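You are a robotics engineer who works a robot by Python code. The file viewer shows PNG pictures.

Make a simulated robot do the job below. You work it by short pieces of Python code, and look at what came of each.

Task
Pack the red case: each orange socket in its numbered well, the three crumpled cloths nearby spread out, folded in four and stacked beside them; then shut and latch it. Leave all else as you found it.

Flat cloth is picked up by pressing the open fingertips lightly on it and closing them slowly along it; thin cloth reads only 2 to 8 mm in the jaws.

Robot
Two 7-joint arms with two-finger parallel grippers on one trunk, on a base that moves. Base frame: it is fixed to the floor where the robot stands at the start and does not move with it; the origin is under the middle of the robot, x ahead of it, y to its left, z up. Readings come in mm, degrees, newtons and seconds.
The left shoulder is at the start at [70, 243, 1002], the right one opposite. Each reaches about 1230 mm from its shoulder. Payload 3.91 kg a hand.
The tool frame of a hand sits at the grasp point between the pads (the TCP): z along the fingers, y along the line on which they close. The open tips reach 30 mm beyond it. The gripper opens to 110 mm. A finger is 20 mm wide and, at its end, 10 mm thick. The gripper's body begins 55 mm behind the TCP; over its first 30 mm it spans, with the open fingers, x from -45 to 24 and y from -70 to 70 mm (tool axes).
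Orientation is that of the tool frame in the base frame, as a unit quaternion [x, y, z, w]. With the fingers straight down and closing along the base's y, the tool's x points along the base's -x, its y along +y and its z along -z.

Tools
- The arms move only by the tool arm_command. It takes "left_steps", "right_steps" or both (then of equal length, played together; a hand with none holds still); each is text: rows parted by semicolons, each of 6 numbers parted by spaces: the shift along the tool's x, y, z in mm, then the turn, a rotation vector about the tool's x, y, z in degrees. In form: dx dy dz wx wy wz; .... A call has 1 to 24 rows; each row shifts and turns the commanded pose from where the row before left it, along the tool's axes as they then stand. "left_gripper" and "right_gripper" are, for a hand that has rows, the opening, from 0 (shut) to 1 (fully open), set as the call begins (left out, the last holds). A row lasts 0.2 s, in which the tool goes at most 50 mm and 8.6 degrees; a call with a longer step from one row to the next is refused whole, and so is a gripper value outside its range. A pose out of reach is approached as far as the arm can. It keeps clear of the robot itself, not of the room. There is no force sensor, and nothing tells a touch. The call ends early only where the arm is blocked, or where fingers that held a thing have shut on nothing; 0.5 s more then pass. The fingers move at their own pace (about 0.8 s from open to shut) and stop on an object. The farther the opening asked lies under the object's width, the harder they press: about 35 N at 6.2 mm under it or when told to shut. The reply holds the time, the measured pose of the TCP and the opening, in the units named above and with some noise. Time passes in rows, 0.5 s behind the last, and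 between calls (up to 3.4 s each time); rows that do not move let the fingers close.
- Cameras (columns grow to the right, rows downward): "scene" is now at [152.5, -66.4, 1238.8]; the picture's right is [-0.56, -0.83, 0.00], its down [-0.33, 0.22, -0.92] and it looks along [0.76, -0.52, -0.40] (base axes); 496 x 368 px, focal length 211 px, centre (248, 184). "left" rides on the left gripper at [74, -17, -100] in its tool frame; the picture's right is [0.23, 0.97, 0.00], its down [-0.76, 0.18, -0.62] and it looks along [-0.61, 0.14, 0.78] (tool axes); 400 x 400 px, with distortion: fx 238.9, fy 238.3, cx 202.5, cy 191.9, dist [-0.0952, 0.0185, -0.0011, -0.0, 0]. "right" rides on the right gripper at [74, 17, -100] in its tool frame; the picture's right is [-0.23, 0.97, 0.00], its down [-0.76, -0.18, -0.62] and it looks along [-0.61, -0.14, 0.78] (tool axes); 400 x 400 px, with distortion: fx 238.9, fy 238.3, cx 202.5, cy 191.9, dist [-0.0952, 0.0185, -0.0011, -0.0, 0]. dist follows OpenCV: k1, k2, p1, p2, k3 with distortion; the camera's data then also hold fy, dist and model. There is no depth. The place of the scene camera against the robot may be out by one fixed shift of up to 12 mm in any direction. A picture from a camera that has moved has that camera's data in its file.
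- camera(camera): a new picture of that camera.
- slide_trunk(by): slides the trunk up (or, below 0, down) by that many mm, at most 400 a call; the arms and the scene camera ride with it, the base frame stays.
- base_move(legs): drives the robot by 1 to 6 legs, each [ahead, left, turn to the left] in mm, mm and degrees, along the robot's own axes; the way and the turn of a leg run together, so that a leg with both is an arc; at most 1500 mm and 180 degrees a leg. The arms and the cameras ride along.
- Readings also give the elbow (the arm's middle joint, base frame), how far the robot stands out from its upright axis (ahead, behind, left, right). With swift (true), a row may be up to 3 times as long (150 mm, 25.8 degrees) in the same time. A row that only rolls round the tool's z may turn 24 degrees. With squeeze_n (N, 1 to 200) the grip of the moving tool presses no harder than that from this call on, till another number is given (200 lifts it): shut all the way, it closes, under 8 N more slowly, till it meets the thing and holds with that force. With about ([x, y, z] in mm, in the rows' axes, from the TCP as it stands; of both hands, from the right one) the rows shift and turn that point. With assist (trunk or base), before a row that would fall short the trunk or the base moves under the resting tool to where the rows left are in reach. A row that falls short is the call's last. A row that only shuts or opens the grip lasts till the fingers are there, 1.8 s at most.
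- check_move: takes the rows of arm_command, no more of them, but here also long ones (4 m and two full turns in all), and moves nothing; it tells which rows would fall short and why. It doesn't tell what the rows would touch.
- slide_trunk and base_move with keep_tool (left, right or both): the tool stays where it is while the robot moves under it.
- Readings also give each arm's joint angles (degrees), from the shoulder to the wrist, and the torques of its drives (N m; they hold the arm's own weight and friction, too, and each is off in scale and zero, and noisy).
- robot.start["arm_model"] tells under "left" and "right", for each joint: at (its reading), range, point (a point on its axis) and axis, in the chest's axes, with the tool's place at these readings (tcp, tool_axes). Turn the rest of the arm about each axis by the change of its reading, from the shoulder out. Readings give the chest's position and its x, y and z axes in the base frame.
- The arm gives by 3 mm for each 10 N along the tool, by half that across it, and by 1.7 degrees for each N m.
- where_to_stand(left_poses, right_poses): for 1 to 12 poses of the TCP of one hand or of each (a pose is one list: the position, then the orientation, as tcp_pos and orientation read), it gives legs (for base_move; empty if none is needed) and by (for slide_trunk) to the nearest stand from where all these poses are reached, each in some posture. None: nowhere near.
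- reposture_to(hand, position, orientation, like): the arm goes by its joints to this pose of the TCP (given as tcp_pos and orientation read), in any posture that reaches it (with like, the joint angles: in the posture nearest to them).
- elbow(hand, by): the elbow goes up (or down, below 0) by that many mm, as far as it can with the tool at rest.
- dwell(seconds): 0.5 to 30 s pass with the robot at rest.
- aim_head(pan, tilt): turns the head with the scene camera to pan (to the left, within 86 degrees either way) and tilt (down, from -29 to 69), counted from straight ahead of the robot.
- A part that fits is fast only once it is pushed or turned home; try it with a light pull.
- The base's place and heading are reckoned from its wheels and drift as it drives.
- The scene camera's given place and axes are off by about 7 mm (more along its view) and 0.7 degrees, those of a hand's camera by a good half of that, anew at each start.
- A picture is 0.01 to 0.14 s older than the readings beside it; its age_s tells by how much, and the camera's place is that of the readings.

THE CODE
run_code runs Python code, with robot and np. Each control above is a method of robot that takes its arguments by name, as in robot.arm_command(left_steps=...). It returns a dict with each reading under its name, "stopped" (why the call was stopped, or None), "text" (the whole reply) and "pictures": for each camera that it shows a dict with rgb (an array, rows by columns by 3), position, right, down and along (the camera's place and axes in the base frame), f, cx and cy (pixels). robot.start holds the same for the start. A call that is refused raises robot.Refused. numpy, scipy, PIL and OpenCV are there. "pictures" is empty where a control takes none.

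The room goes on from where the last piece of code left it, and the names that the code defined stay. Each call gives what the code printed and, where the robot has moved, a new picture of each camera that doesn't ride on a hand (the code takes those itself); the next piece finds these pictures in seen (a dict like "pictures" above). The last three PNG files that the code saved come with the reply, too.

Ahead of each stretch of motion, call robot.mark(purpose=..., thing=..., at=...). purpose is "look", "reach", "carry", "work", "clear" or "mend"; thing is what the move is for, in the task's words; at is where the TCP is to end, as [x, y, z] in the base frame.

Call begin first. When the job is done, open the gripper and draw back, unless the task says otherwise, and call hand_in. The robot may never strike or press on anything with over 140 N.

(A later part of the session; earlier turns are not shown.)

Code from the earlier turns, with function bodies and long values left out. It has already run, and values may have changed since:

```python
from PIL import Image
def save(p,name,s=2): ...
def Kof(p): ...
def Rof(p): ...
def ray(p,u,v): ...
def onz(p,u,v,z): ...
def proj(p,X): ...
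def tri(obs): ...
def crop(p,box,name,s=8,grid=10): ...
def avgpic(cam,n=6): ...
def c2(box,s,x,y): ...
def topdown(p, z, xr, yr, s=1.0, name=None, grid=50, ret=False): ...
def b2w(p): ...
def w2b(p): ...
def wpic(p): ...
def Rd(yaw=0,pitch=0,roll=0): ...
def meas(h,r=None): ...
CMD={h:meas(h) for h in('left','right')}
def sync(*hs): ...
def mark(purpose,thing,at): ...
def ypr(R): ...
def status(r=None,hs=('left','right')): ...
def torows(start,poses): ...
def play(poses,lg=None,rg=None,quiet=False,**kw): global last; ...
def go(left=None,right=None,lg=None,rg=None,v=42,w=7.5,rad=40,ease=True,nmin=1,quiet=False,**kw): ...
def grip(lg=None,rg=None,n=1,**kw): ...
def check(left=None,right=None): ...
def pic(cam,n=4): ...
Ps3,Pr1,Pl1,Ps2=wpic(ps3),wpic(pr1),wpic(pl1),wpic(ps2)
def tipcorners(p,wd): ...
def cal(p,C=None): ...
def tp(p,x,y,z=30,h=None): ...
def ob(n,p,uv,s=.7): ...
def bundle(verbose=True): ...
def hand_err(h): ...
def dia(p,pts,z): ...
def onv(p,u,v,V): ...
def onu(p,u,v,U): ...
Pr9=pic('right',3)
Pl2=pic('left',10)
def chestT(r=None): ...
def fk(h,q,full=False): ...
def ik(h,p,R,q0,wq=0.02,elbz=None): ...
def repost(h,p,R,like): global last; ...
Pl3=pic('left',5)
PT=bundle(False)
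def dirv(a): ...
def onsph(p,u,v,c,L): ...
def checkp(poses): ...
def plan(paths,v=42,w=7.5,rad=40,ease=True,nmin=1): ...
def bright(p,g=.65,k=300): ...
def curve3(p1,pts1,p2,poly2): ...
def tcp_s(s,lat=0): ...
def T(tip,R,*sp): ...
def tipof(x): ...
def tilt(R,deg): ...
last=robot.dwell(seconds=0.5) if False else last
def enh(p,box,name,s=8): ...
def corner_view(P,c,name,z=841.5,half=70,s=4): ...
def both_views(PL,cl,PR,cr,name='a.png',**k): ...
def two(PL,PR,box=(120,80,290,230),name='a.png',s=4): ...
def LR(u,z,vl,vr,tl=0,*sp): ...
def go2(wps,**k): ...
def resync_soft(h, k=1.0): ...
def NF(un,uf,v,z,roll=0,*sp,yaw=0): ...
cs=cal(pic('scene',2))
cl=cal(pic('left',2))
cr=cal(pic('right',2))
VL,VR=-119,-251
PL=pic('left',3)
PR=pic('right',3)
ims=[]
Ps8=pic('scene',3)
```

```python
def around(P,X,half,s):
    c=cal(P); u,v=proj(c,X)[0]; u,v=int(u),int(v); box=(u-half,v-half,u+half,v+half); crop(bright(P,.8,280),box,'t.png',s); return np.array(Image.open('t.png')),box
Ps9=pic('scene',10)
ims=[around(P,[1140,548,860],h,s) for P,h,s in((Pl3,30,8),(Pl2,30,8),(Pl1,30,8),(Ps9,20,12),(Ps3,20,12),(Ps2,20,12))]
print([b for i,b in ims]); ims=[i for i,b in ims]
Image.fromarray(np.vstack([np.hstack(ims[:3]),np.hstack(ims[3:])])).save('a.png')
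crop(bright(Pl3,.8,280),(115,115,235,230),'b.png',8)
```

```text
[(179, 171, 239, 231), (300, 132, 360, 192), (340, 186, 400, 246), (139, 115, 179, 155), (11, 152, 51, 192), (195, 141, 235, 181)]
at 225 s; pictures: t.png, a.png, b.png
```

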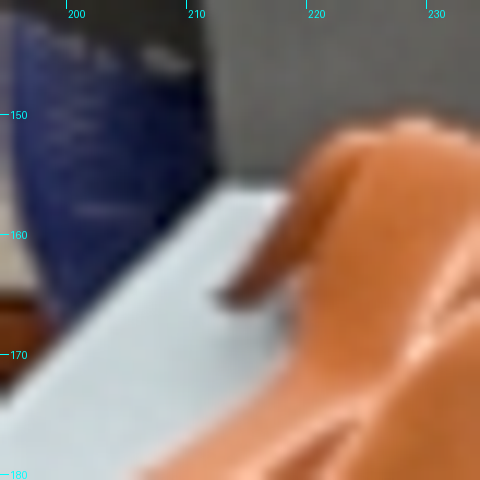

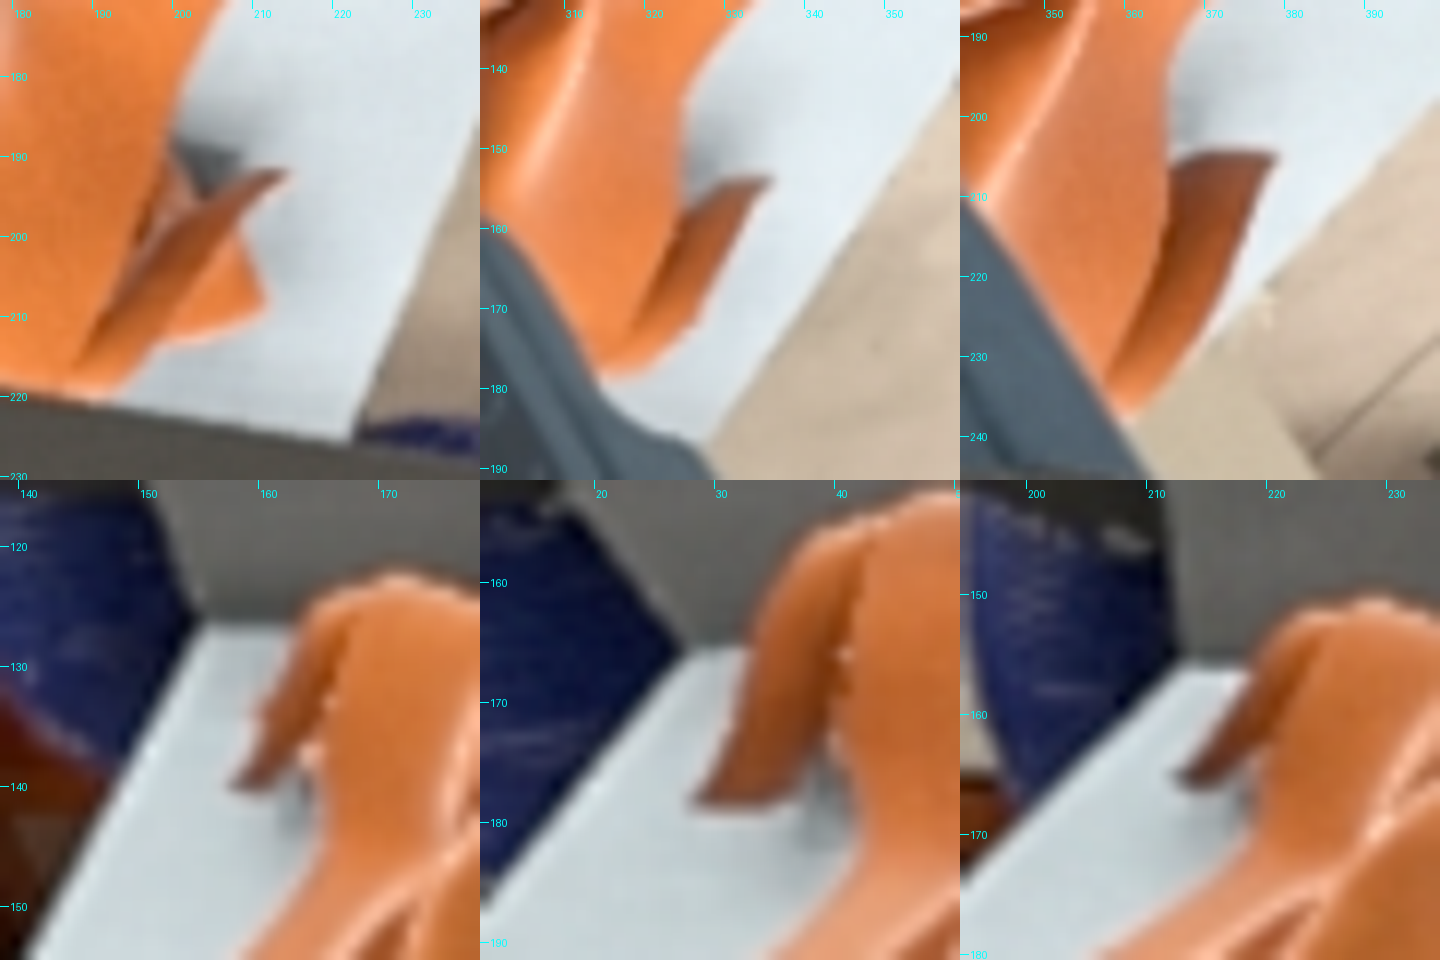

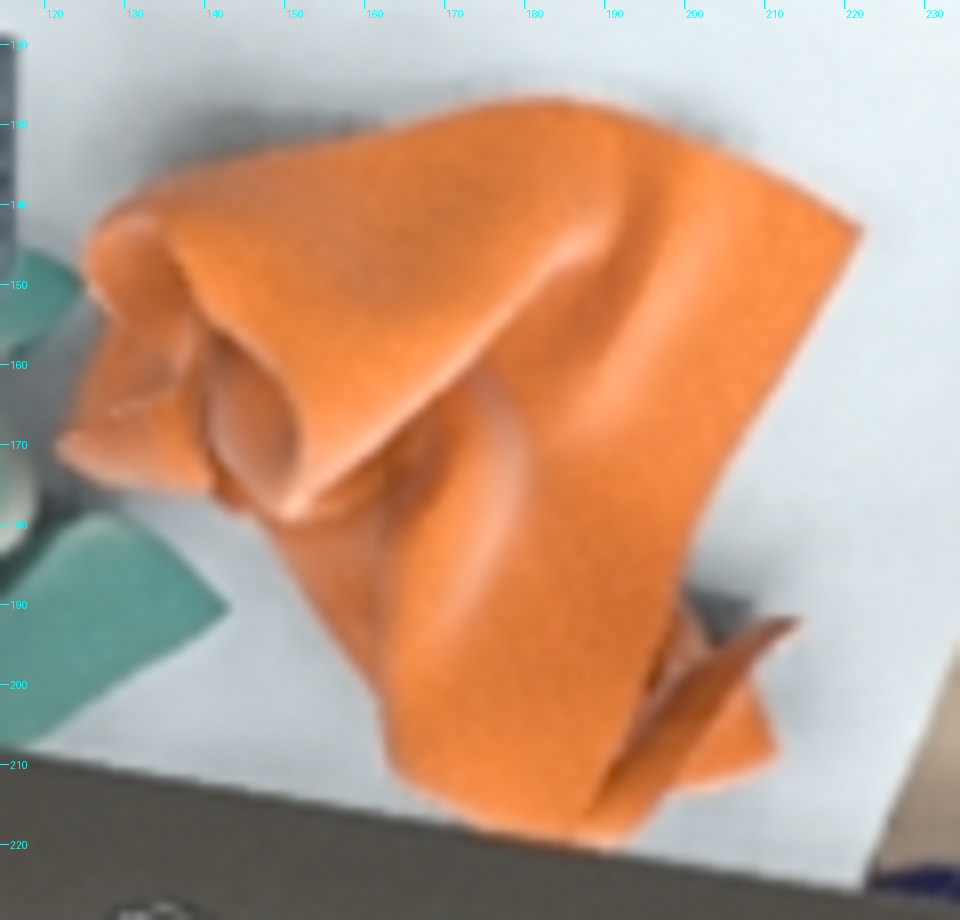

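```python
o1=PT['o1'].copy(); dg=-59
tg=o1+21*dirv(dg); tg[2]=885
mark('reach','orange cloth',tg+[0,0,30])
go(left=[T([940,250,1010],Rd(-28),46),T([tg[0]-8,tg[1]-30,950],Rd(26),46),T(tg,Rd(31),30)],lg=48,w=8.4,rad=50)
PL=pic('left',4); topdown(bright(cal(PL),.8,280),841,(950,1200),(420,620),4,'a.png',grid=20)
```

```text
rows 18 t 229.6
left p [1020.4  521.1  915. ] ypr [31.  -0.4  0. ] err [ 1.2 -0.1 -0. ] w 48.0 elb [ 648.1  855.4 1199. ] q [94.2, 55.2, -103.3, 102.7, 90.3, -79.6, 77.7]
at 230 s; pictures: scene, a.png
```

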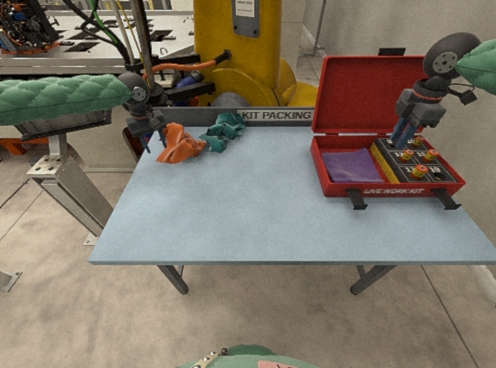

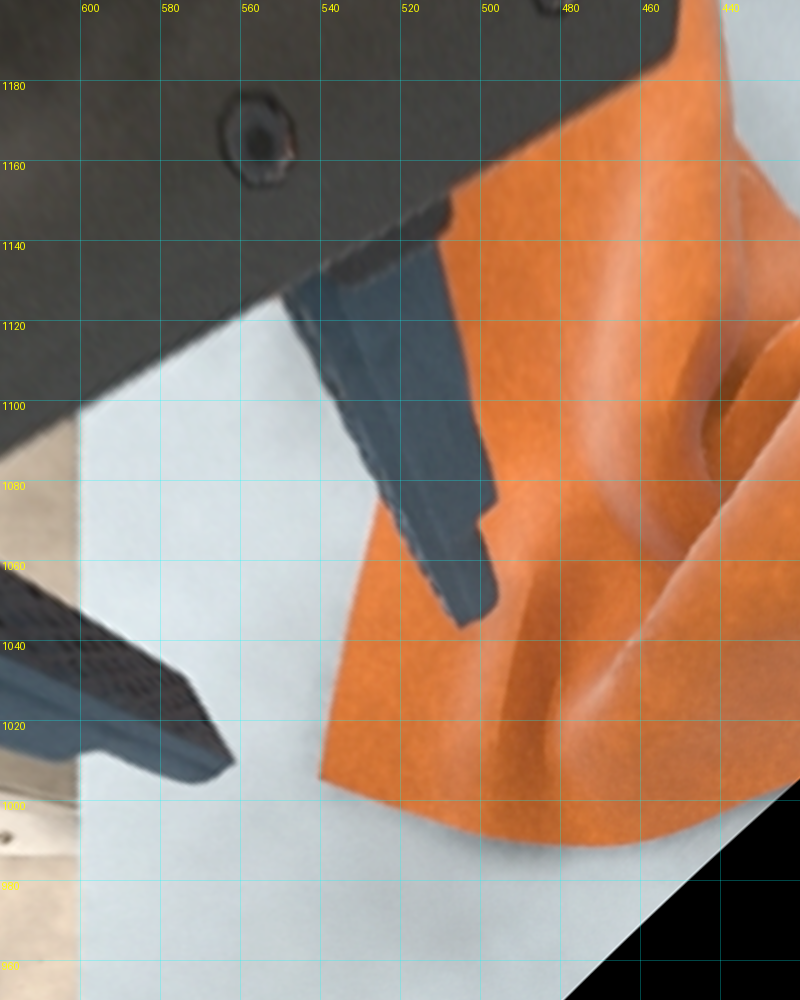

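```python
CMD['left']=(CMD['left'][0]+[.8,0,0],CMD['left'][1])
o1=np.array([1005.3,540.2,0]); dg=-61; tg=o1+16*dirv(dg); Rl=Rd(29,0,-1.3)
mark('work','orange cloth',[tg[0],tg[1],869])
go(left=[T([tg[0],tg[1],853],Rl,18),T([tg[0],tg[1],838],Rl,9)],lg=38,rad=3,squeeze_n=200)
PL=pic('left',2); P0=PL
grip(lg=0,squeeze_n=20)
PL=pic('left',2); two(P0,PL)
```

```text
rows 5 t 230.8
left p [1012.8  526.6  871.2] ypr [28.9 -0.2 -1.4] err [ 0.1 -0.2  3.2] w 37.8 elb [ 642.6  860.1 1183. ] q [91.5, 56.0, -104.6, 103.0, 88.0, -75.2, 75.5]
rows 1 t 233.1
left p [1013.   526.3  871.6] ypr [28.7  0.1 -1.7] err [ 0.3 -0.5  3.6] w 2.2 elb [ 641.6  860.2 1182. ] q [91.3, 56.1, -104.3, 103.1, 87.8, -75.0, 75.4]
at 233 s; pictures: scene, a.png
```

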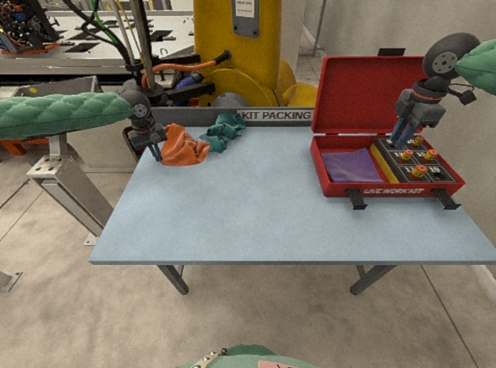

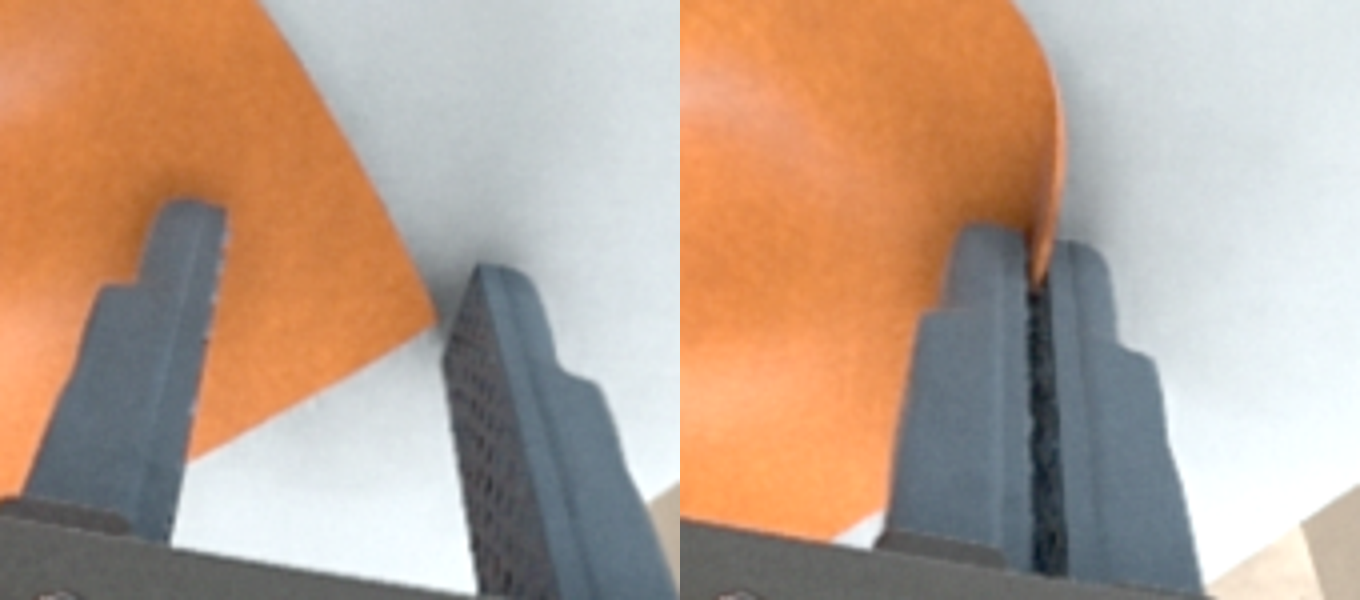

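```python
pl_=plan({'left':[T([990,510,1010],Rd(29),36),T([985,400,1290],Rd(29),44),T([1005,235,1350],Rd(29),40)],
          'right':[(np.array([890,-190,1045.]),Rd(80,18)),(np.array([872,-20,1050.]),Rd(55,60)),(np.array([880,105,1045.]),Rd(35,90))]},rad=90,ease='soft')
print(len(pl_['left'])); checkp(pl_)
q=last['right_joint angles']
for p,R in pl_['right'][::3]+pl_['right'][-1:]:
    q,e1,e2,el=ik('right',p,R,q); print(p,q,e1,e2,el)
```

```text
21
every row is in reach
[ 899.6 -239.  1030.6] [ 105.2   72.8 -103.6  116.5   95.   -88.3  -46. ] 0.0 0.0 [ 512.2 -558.6 1227.7]
[ 896.  -220.7 1036. ] [ 104.7   73.6 -102.5  117.1   99.1  -84.1  -42.8] 0.0 0.0 [ 505.7 -561.3 1225.1]
[ 890.  -184.5 1043.5] [ 103.7   74.6 -101.   118.9  104.9  -75.9  -37. ] 0.0 0.0 [ 497.8 -564.5 1220.5]
[ 882.4 -118.7 1047.1] [ 100.8   76.7 -100.   125.2  104.9  -55.3  -25.6] 0.0 0.0 [ 480.9 -570.9 1208.8]
[ 875.3  -45.6 1049. ] [  96.3   76.2 -100.   132.1   90.8  -32.4   -4.2] 0.0 0.0 [ 487.1 -569.3 1196.9]
[ 875.2   29.6 1048. ] [ 64.5  69.9 -73.  138.2  34.1 -28.3  46.8] 0.0 0.0 [ 525.2 -548.4 1100.6]
[ 879.    89.9 1045.6] [ 43.8  56.7 -57.6 139.7  -0.6 -39.7  65.5] 0.0 0.0 [ 560.1 -487.6  965.6]
[ 880.  105. 1045.] [ 40.4  52.8 -55.8 139.4  -7.5 -42.3  67.4] 0.0 0.0 [ 565.8 -465.   931. ]
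at 233 s; pictures: scene
```

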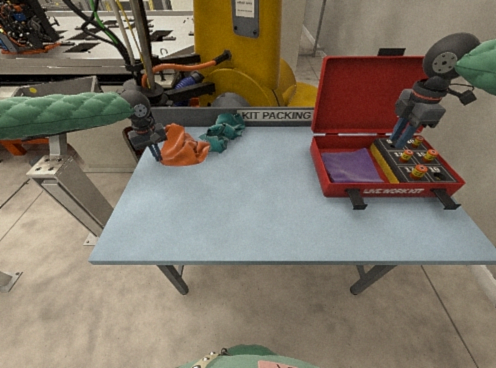

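```python
mark('work','orange cloth',[1005,235,1380])
play(pl_,rg=40)
```

```text
rows 21 t 238.6
left p [1006.   236.3 1380.4] ypr [28.7  0.1  0.1] err [1.  1.3 0.4] w 2.2 elb [ 742.4  647.3 1433. ] q [120.1, 27.3, -89.8, 86.8, 116.1, -104.7, 91.2]
right p [ 880.1  105.5 1046.4] ypr [32.4 89.7  2.5] err [0.1 0.5 1.4] w 40.3 elb [ 594.4 -484.1  998. ] q [53.7, 56.3, -70.1, 140.7, -13.6, -45.7, 78.9]
at 239 s; pictures: scene
```

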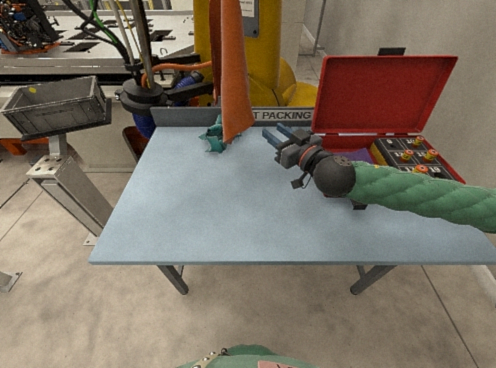

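```python
def views3(n=3,sbox=(180,0,300,160),top='left',low='right',g=(.8,280)):
    global Ps,PT_,PB_
    Ps=pic('scene',n); PT_=pic(top,n); PB_=pic(low,n)
    crop(bright(Ps,*g),sbox,'a.png',6); crop(bright(PT_,*g),(100,0,320,200),'b.png',4); crop(bright(PB_,*g),(0,0,400,260),'c.png',3,20)
views3()
```

```text
at 240 s; pictures: a.png, b.png, c.png
```

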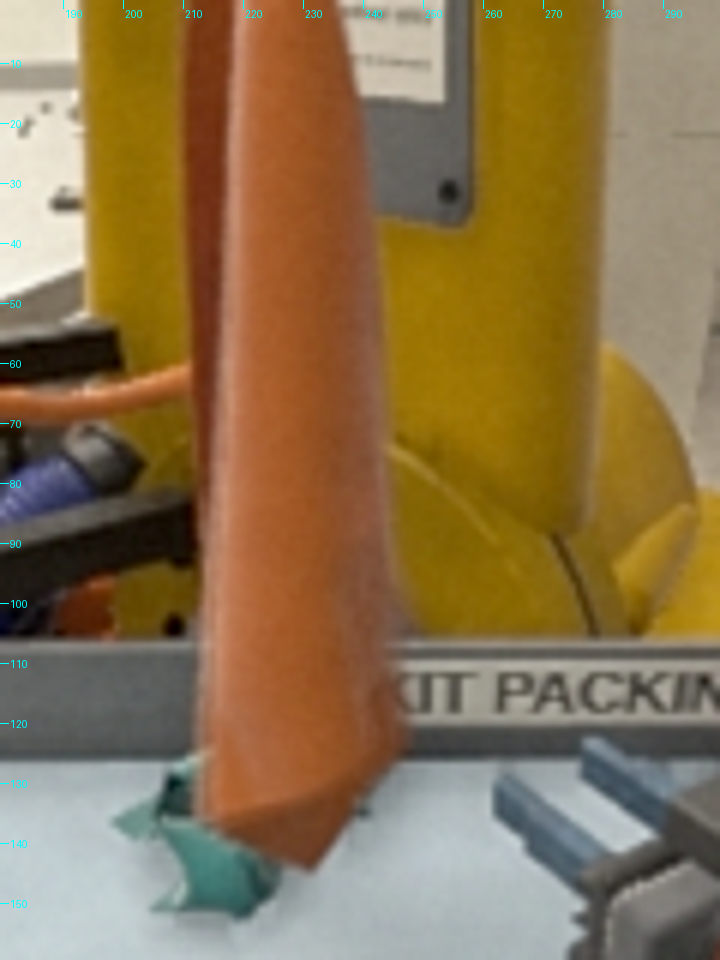

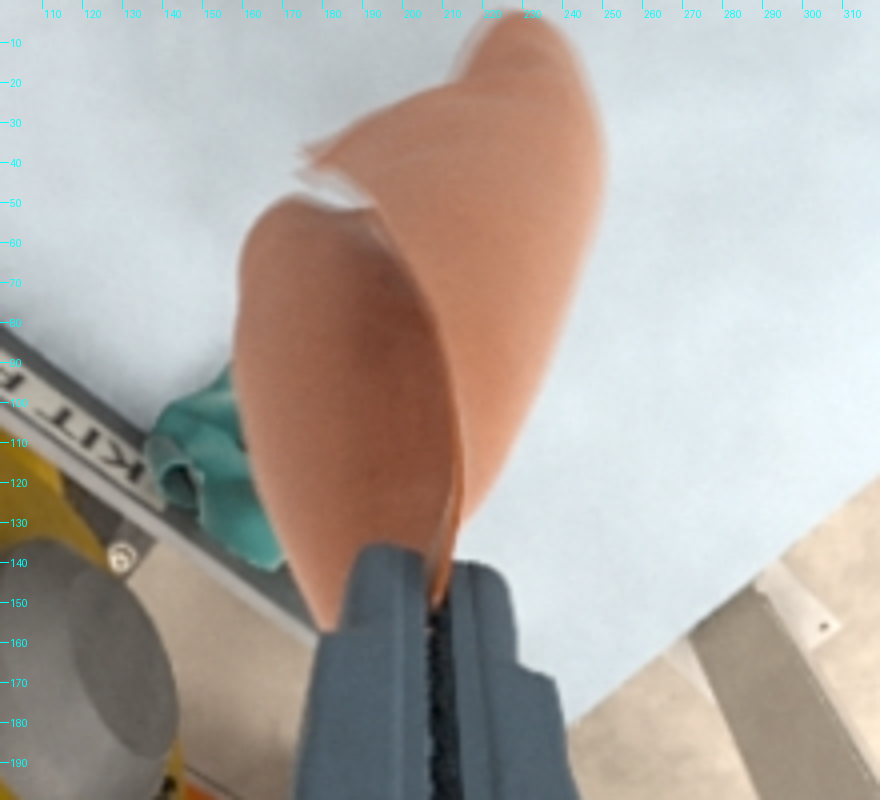

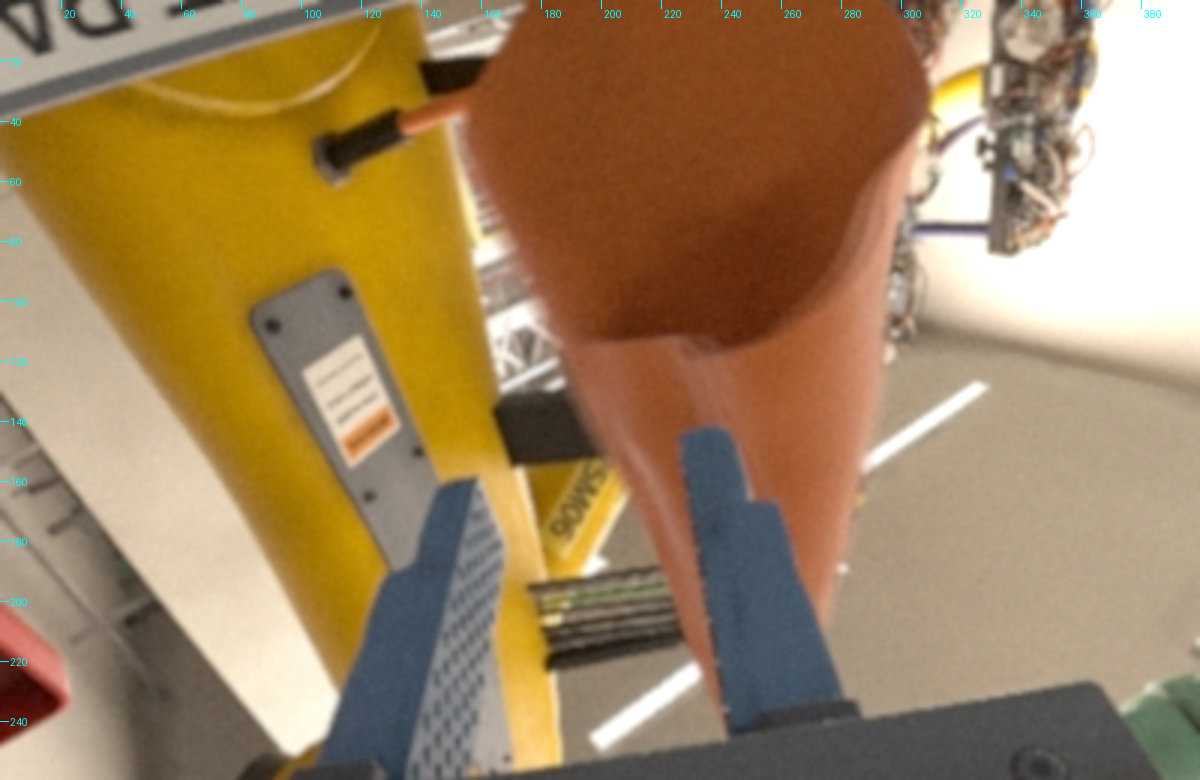

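```python
views3(4)
```

```text
at 245 s; pictures: a.png, b.png, c.png
```

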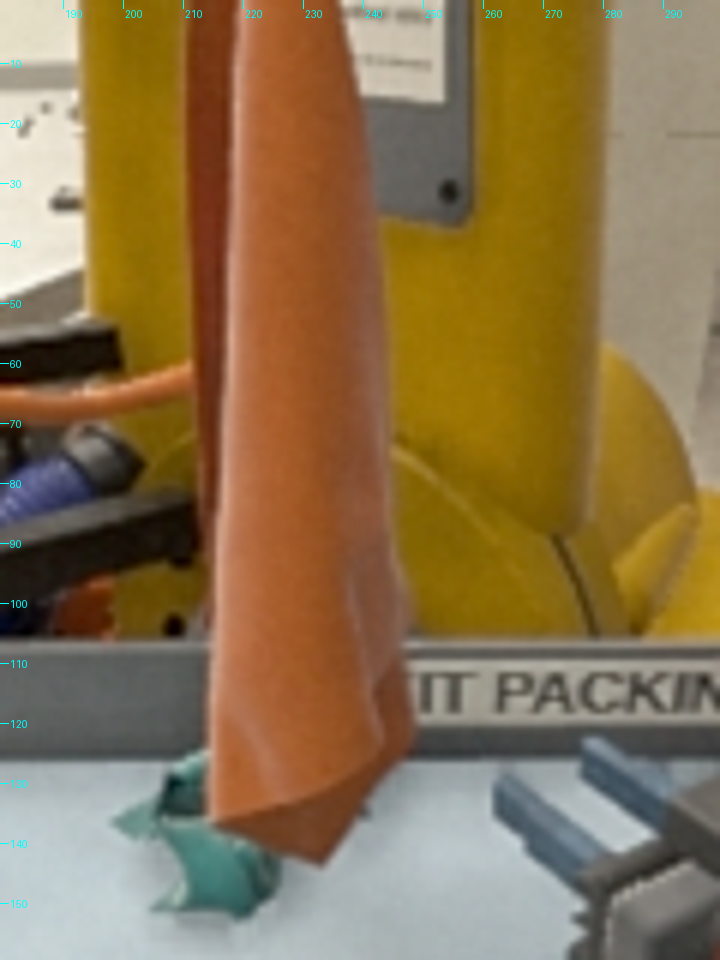

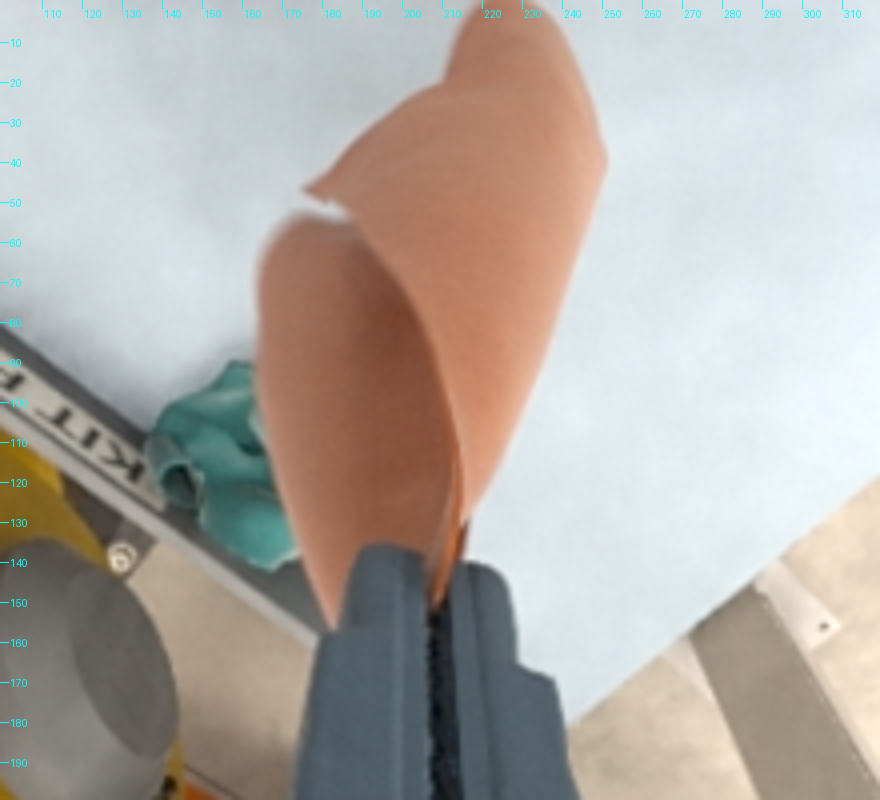

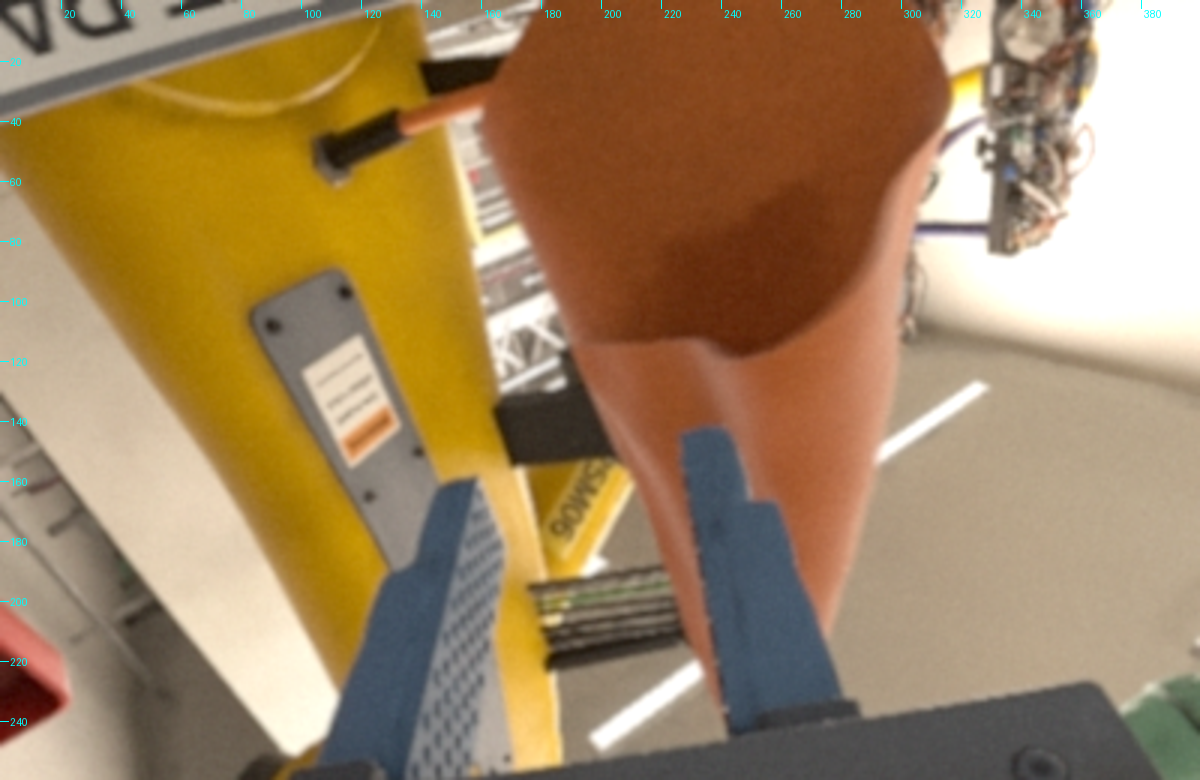

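```python
views3(1); cs,ct,cb=cal(Ps),cal(PT_),cal(PB_); tip=PT_['tool'][0]-[0,0,30]
for uv,L in [((175,47),300),((186,35),300),((198,26),302),((210,20),305),((222,0),312),((251,40),330),((177,52),310),((165,62),312),((188,55),305)]:
    X=onsph(ct,*uv,tip,L); print(uv,X,proj(cb,X),proj(cs,X))
```

```text
(175, 47) [1017.7  188.9 1054.4] [[190.5 107.7]] [[246.  105.2]]
(186, 35) [ 993.2  191.1 1054.1] [[204.9 110.4]] [[245.2 109.3]]
(198, 26) [ 971.8  197.  1052.9] [[222.3 110.7]] [[243.2 113.4]]
(210, 20) [ 953.7  205.2 1051.5] [[241.3 109.3]] [[240.2 117.1]]
(222, 0) [ 923.2  200.9 1051.7] [[262.8 118. ]] [[241.5 122.9]]
(251, 40) [ 929.3  275.4 1031.8] [[312.7  65.5]] [[215.8 127.9]]
(177, 52) [1023.1  196.  1043.5] [[190.7  94.9]] [[243.8 107.7]]
(165, 62) [1048.1  190.4 1044.7] [[175.7  95.1]] [[245.6 103.4]]
(188, 55) [1014.3  212.3 1046.5] [[207.8  93.1]] [[238.5 108.2]]
at 247 s; pictures: a.png, b.png, c.png
```

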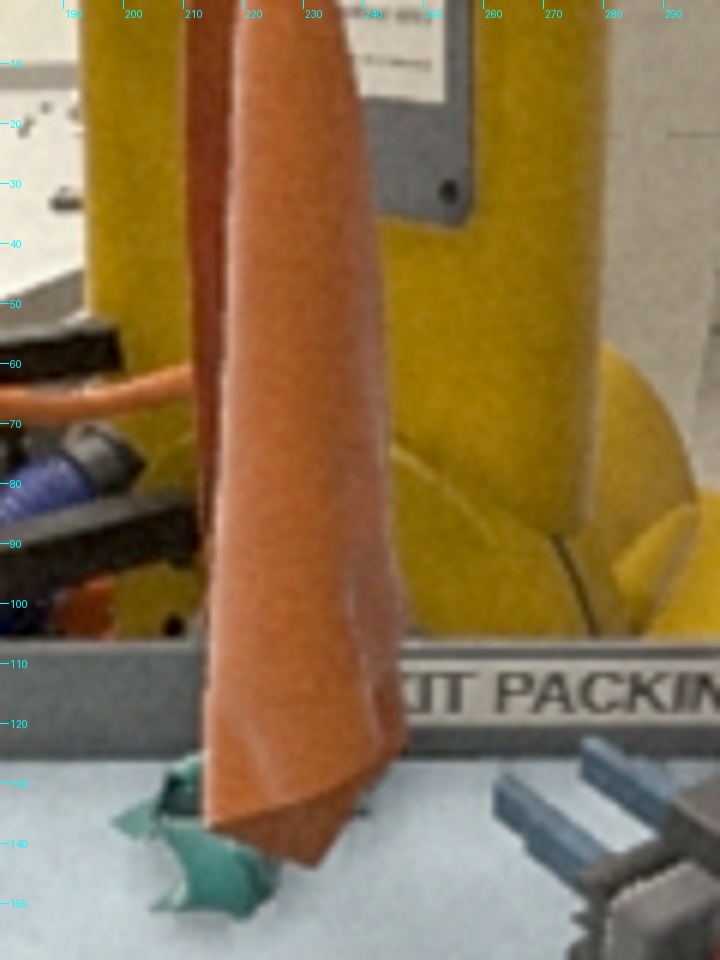

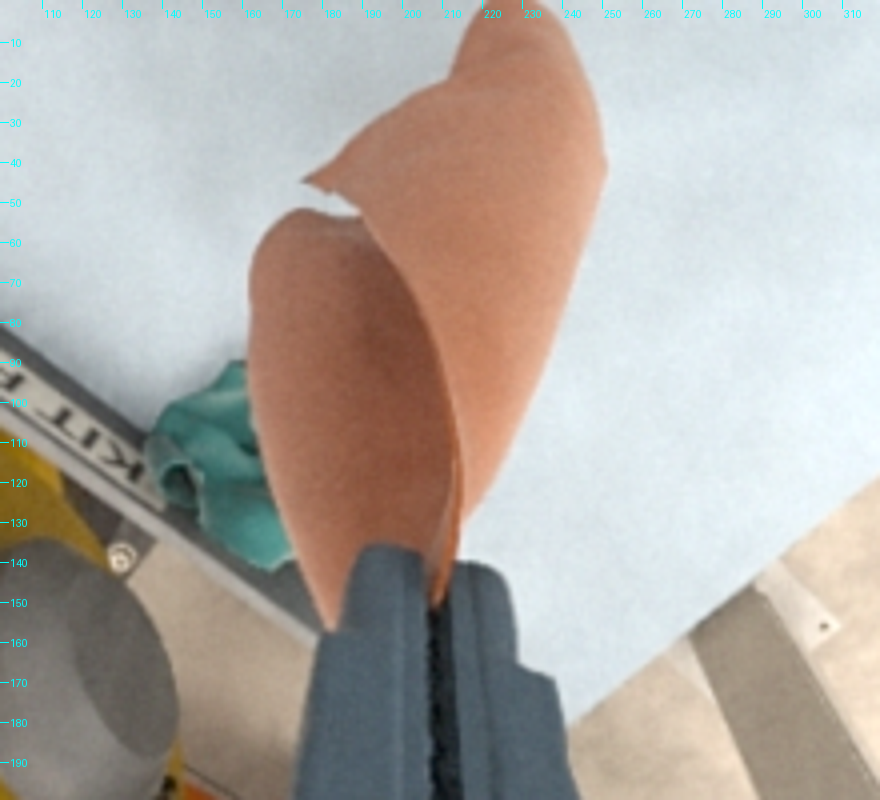

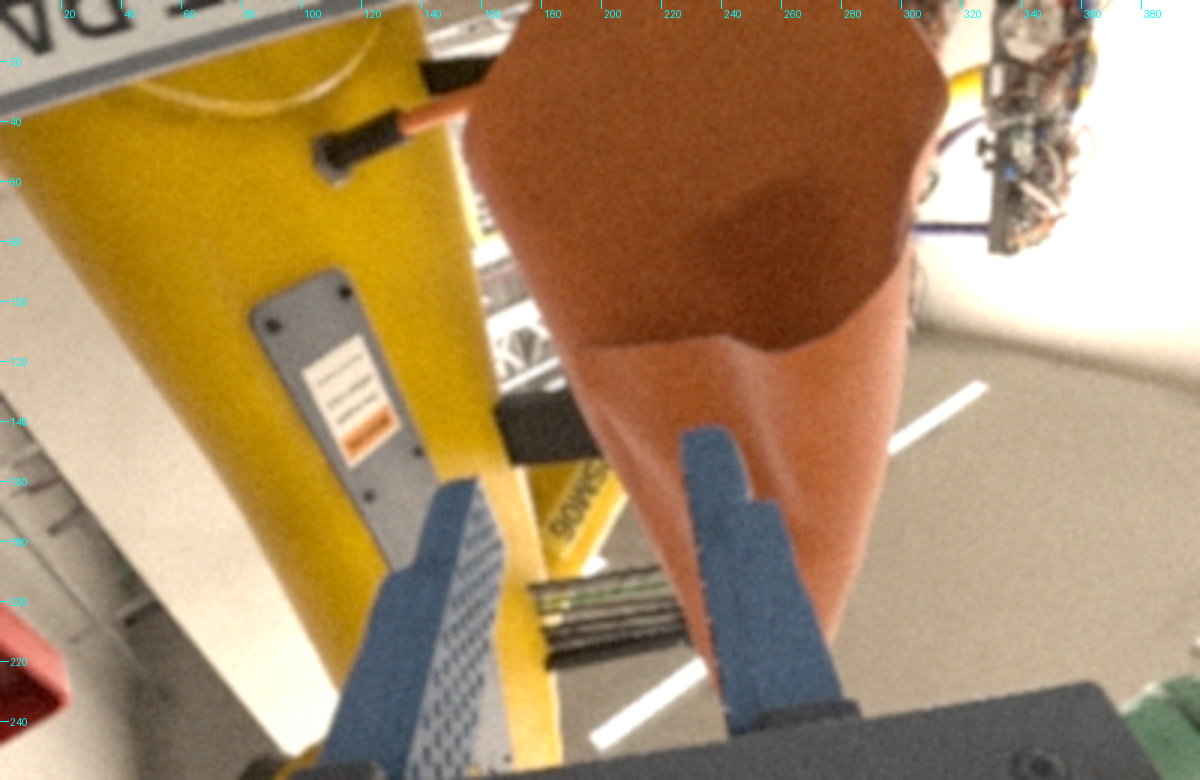

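```python
Rr=Rd(83,90); E2=np.array([968,205,1060.]); pre=E2+[0,0,18]-75*dirv(83)
pl_=plan({'left':[T([1005,235,1350],Rd(-31))],'right':[T(pre,Rr)]},w=6.5,ease='soft'); checkp(pl_)
mark('reach','orange cloth',T(pre,Rr)[0])
play(pl_,rg=28,squeeze_n=200)
```

```text
every row is in reach
rows 14 t 250.4
left p [1006.4  235.8 1380.2] ypr [-30.8  -0.4   0. ] err [1.4 0.8 0.2] w 1.9 elb [ 743.3  646.2 1432. ] q [120.1, 27.2, -89.6, 86.6, 116.3, -105.2, 31.7]
right p [ 954.8  100.9 1078.6] ypr [-38.2  89.7 120.7] err [-0.4  0.1  0.6] w 28.2 elb [ 631.5 -493.6 1118. ] q [78.0, 58.2, -86.4, 116.7, -1.2, 23.7, 81.7]
at 250 s; pictures: scene
```

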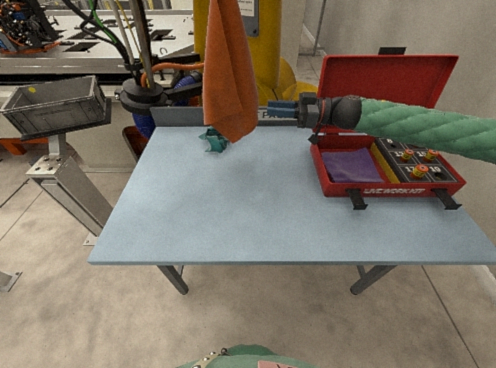

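```python
views3(1)
```

```text
at 251 s; pictures: a.png, b.png, c.png
```

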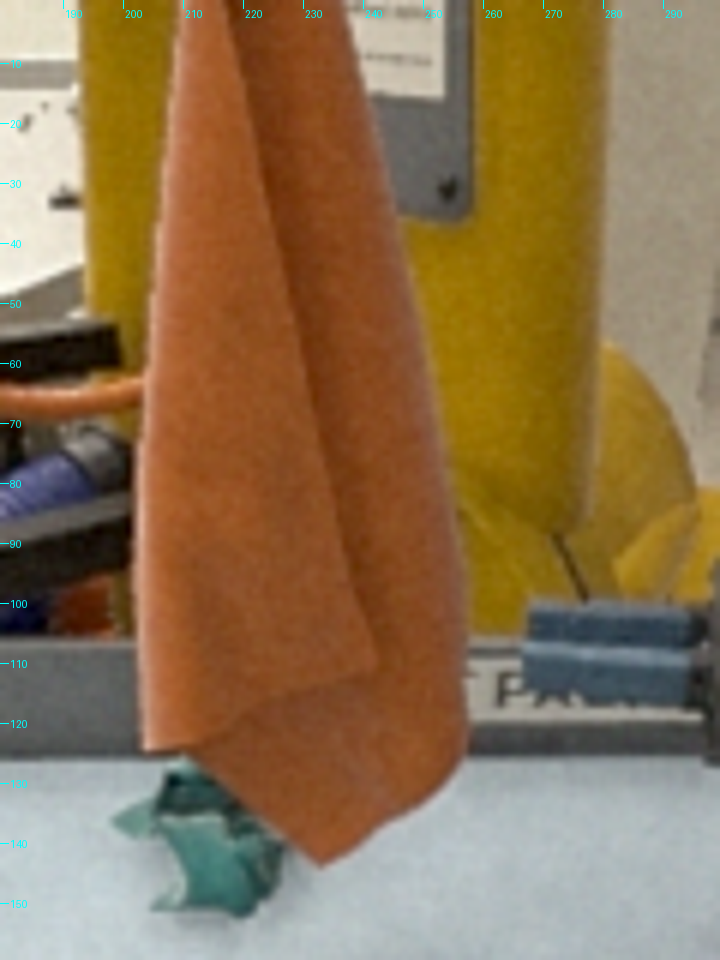

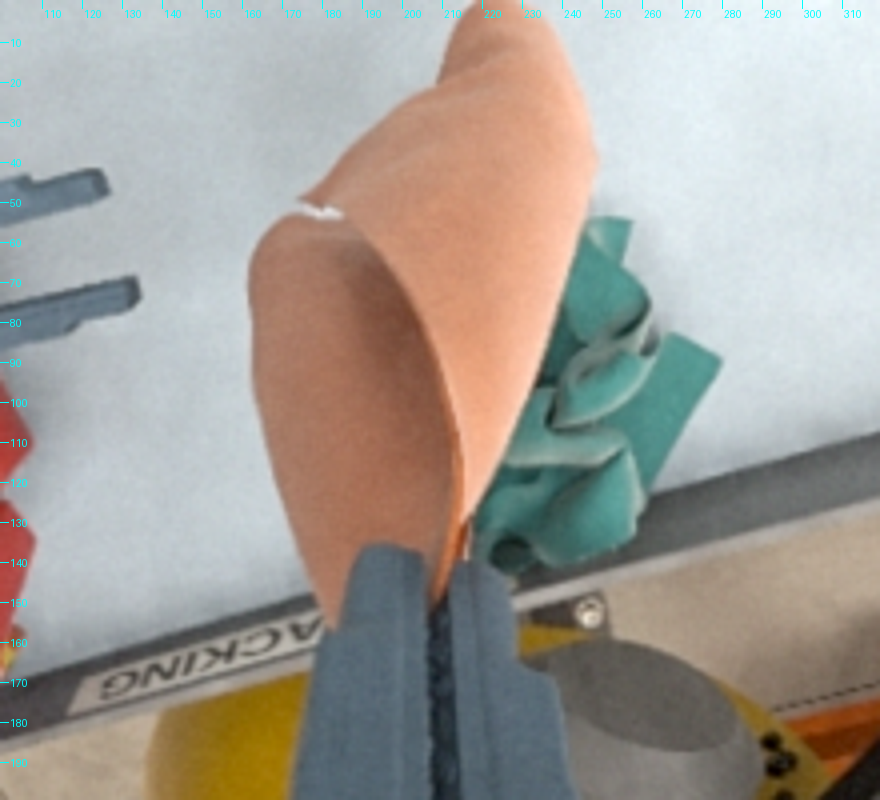

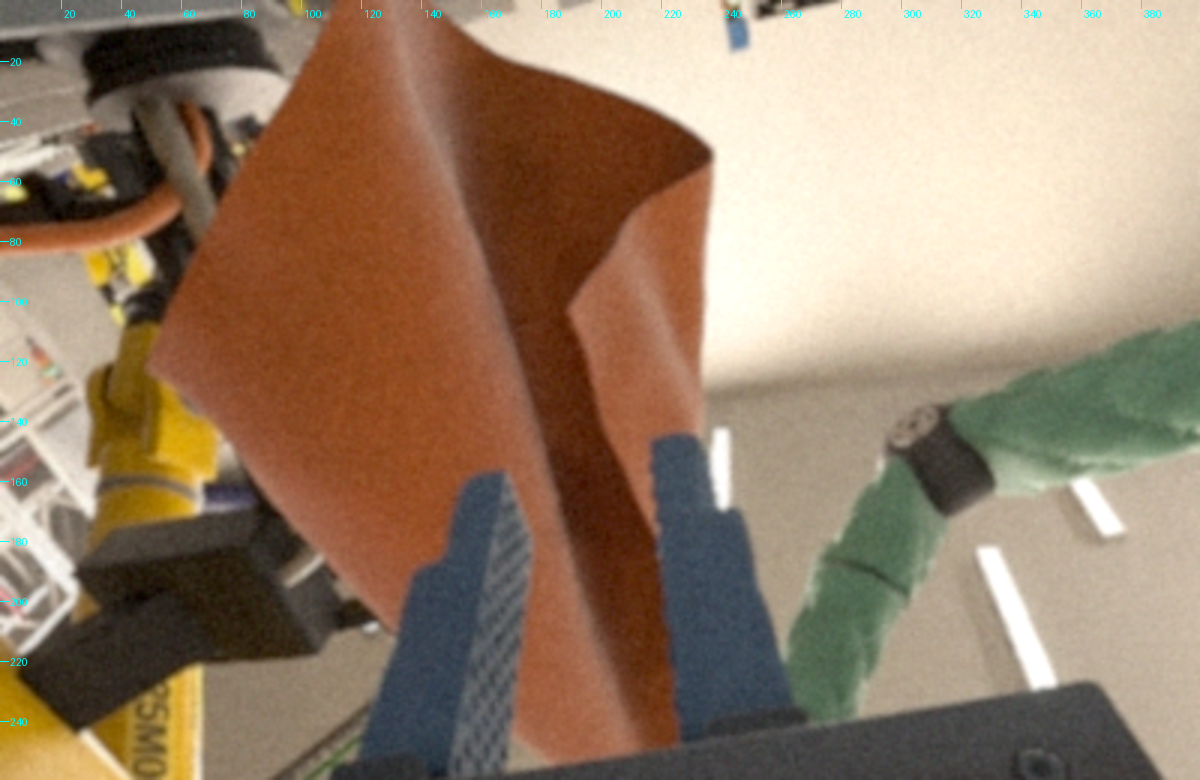

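```python
import inspect
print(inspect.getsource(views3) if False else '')
views3(1)
status()
print(CMD)
```

```text
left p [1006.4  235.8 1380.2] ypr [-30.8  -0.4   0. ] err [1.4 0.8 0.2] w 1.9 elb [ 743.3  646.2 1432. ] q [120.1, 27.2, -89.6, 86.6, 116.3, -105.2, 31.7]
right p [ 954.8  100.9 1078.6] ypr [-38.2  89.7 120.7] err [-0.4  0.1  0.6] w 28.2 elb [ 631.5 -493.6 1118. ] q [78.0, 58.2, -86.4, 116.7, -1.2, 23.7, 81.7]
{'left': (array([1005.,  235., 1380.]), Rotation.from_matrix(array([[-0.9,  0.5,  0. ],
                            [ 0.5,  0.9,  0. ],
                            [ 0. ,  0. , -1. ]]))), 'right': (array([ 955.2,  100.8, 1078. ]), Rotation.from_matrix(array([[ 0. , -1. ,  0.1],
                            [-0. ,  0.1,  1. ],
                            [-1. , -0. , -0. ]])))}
at 253 s; pictures: a.png, b.png, c.png
```

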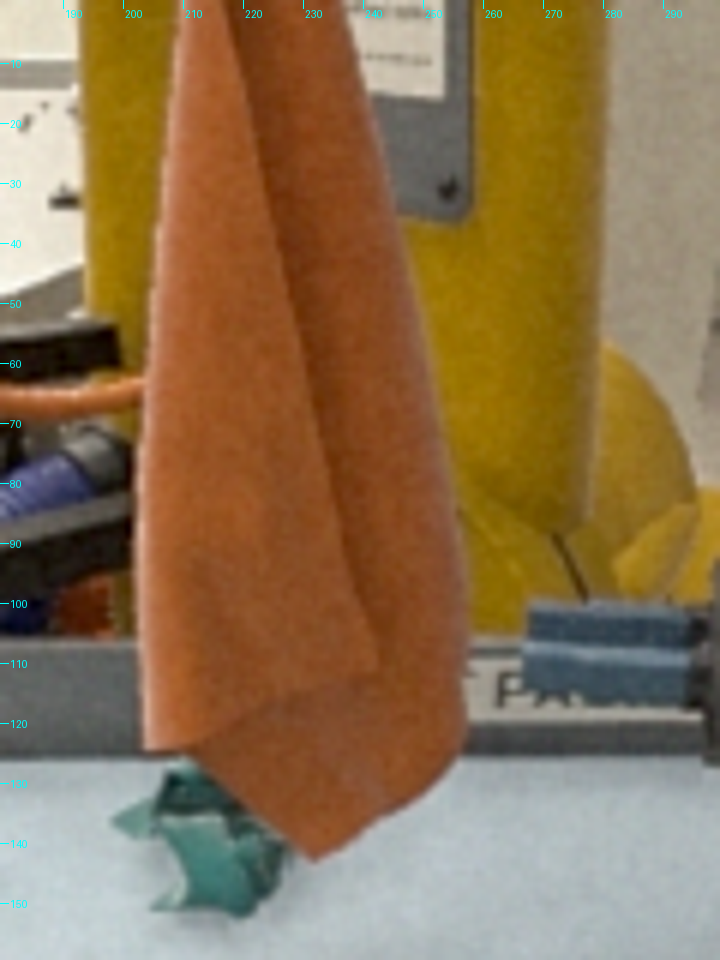

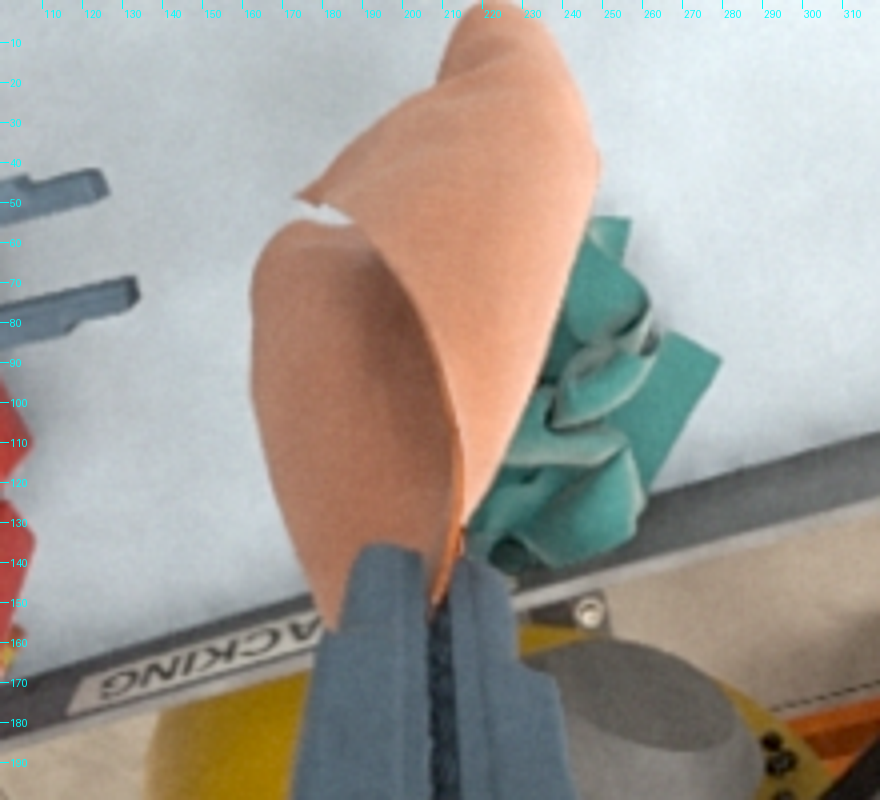

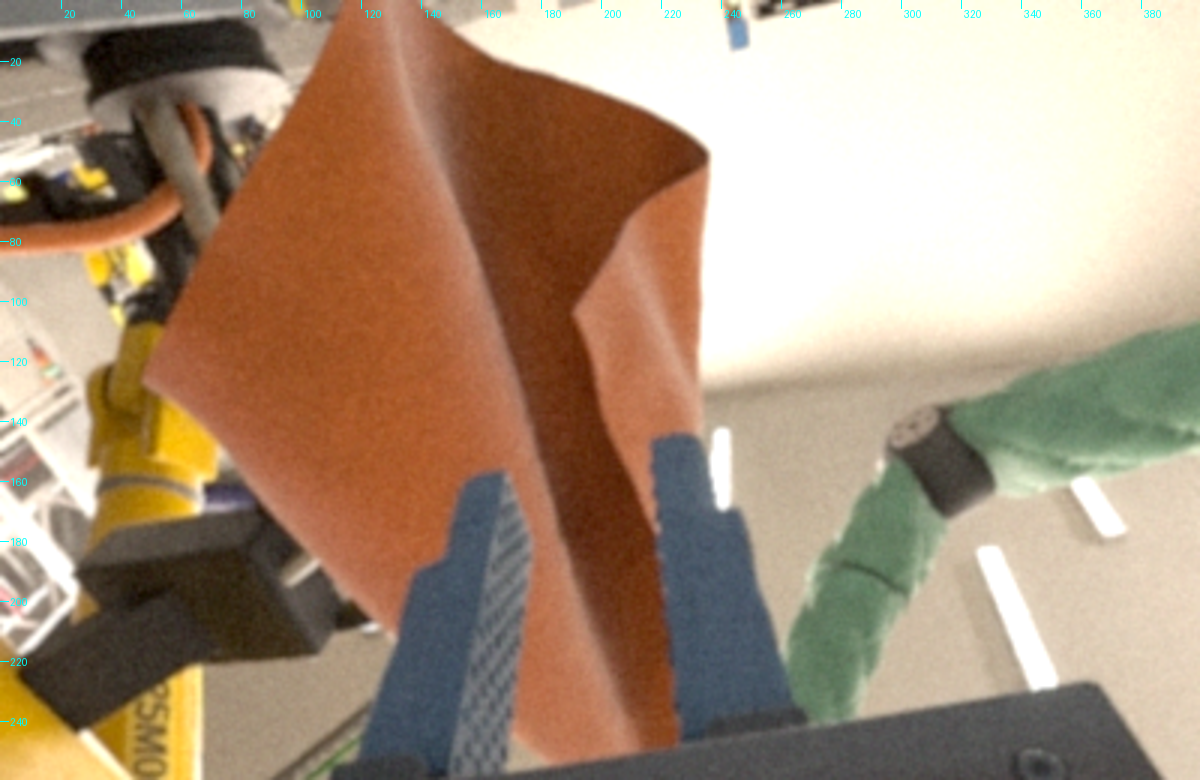

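```python
cS,cT,cB=cal(Ps),cal(PT_),cal(PB_)
print(tri([(cS,242,111),(cT,173,48.5),(cB,190.5,104)]))
print(tri([(cS,242,111),(cB,190.5,104)]))
print(tri([(cT,173,48.5),(cB,190.5,104)]))
print('fold bottom',tri([(cS,203.5,124.5),(cB,236,52)]))
print('far lobe corner', tri([(cB,47,125),(cS,257,110)]))
for p in [(968,205,1060),(968,205,1078),(968,225,1078)]:
    print(p,[np.round(proj(c,np.array(p)),1) for c in (cS,cT,cB)])
```

```text
(array([ 969.2,  198.8, 1062.7]), [2.0, 0.7, 1.5])
(array([ 968.7,  199. , 1062.8]), [1.7, 1.7])
(array([ 969.6,  198.6, 1064.2]), [0.1, 0.1])
fold bottom (array([ 928.7,  306.9, 1047.9]), [4.9, 4.9])
far lobe corner (array([1050. ,  146.5, 1030. ]), [11.3, 11.3])
(968, 205, 1060) [array([[240.2, 111.5]]), array([[176.7,  45.6]]), array([[192.2,  95.9]])]
(968, 205, 1078) [array([[240. , 105.6]]), array([[175.6,  47. ]]), array([[197.5, 116.1]])]
(968, 225, 1078) [array([[232.9, 105.6]]), array([[188.2,  42.4]]), array([[200.4, 107.4]])]
at 253 s; pictures: none, as the robot has not moved
```

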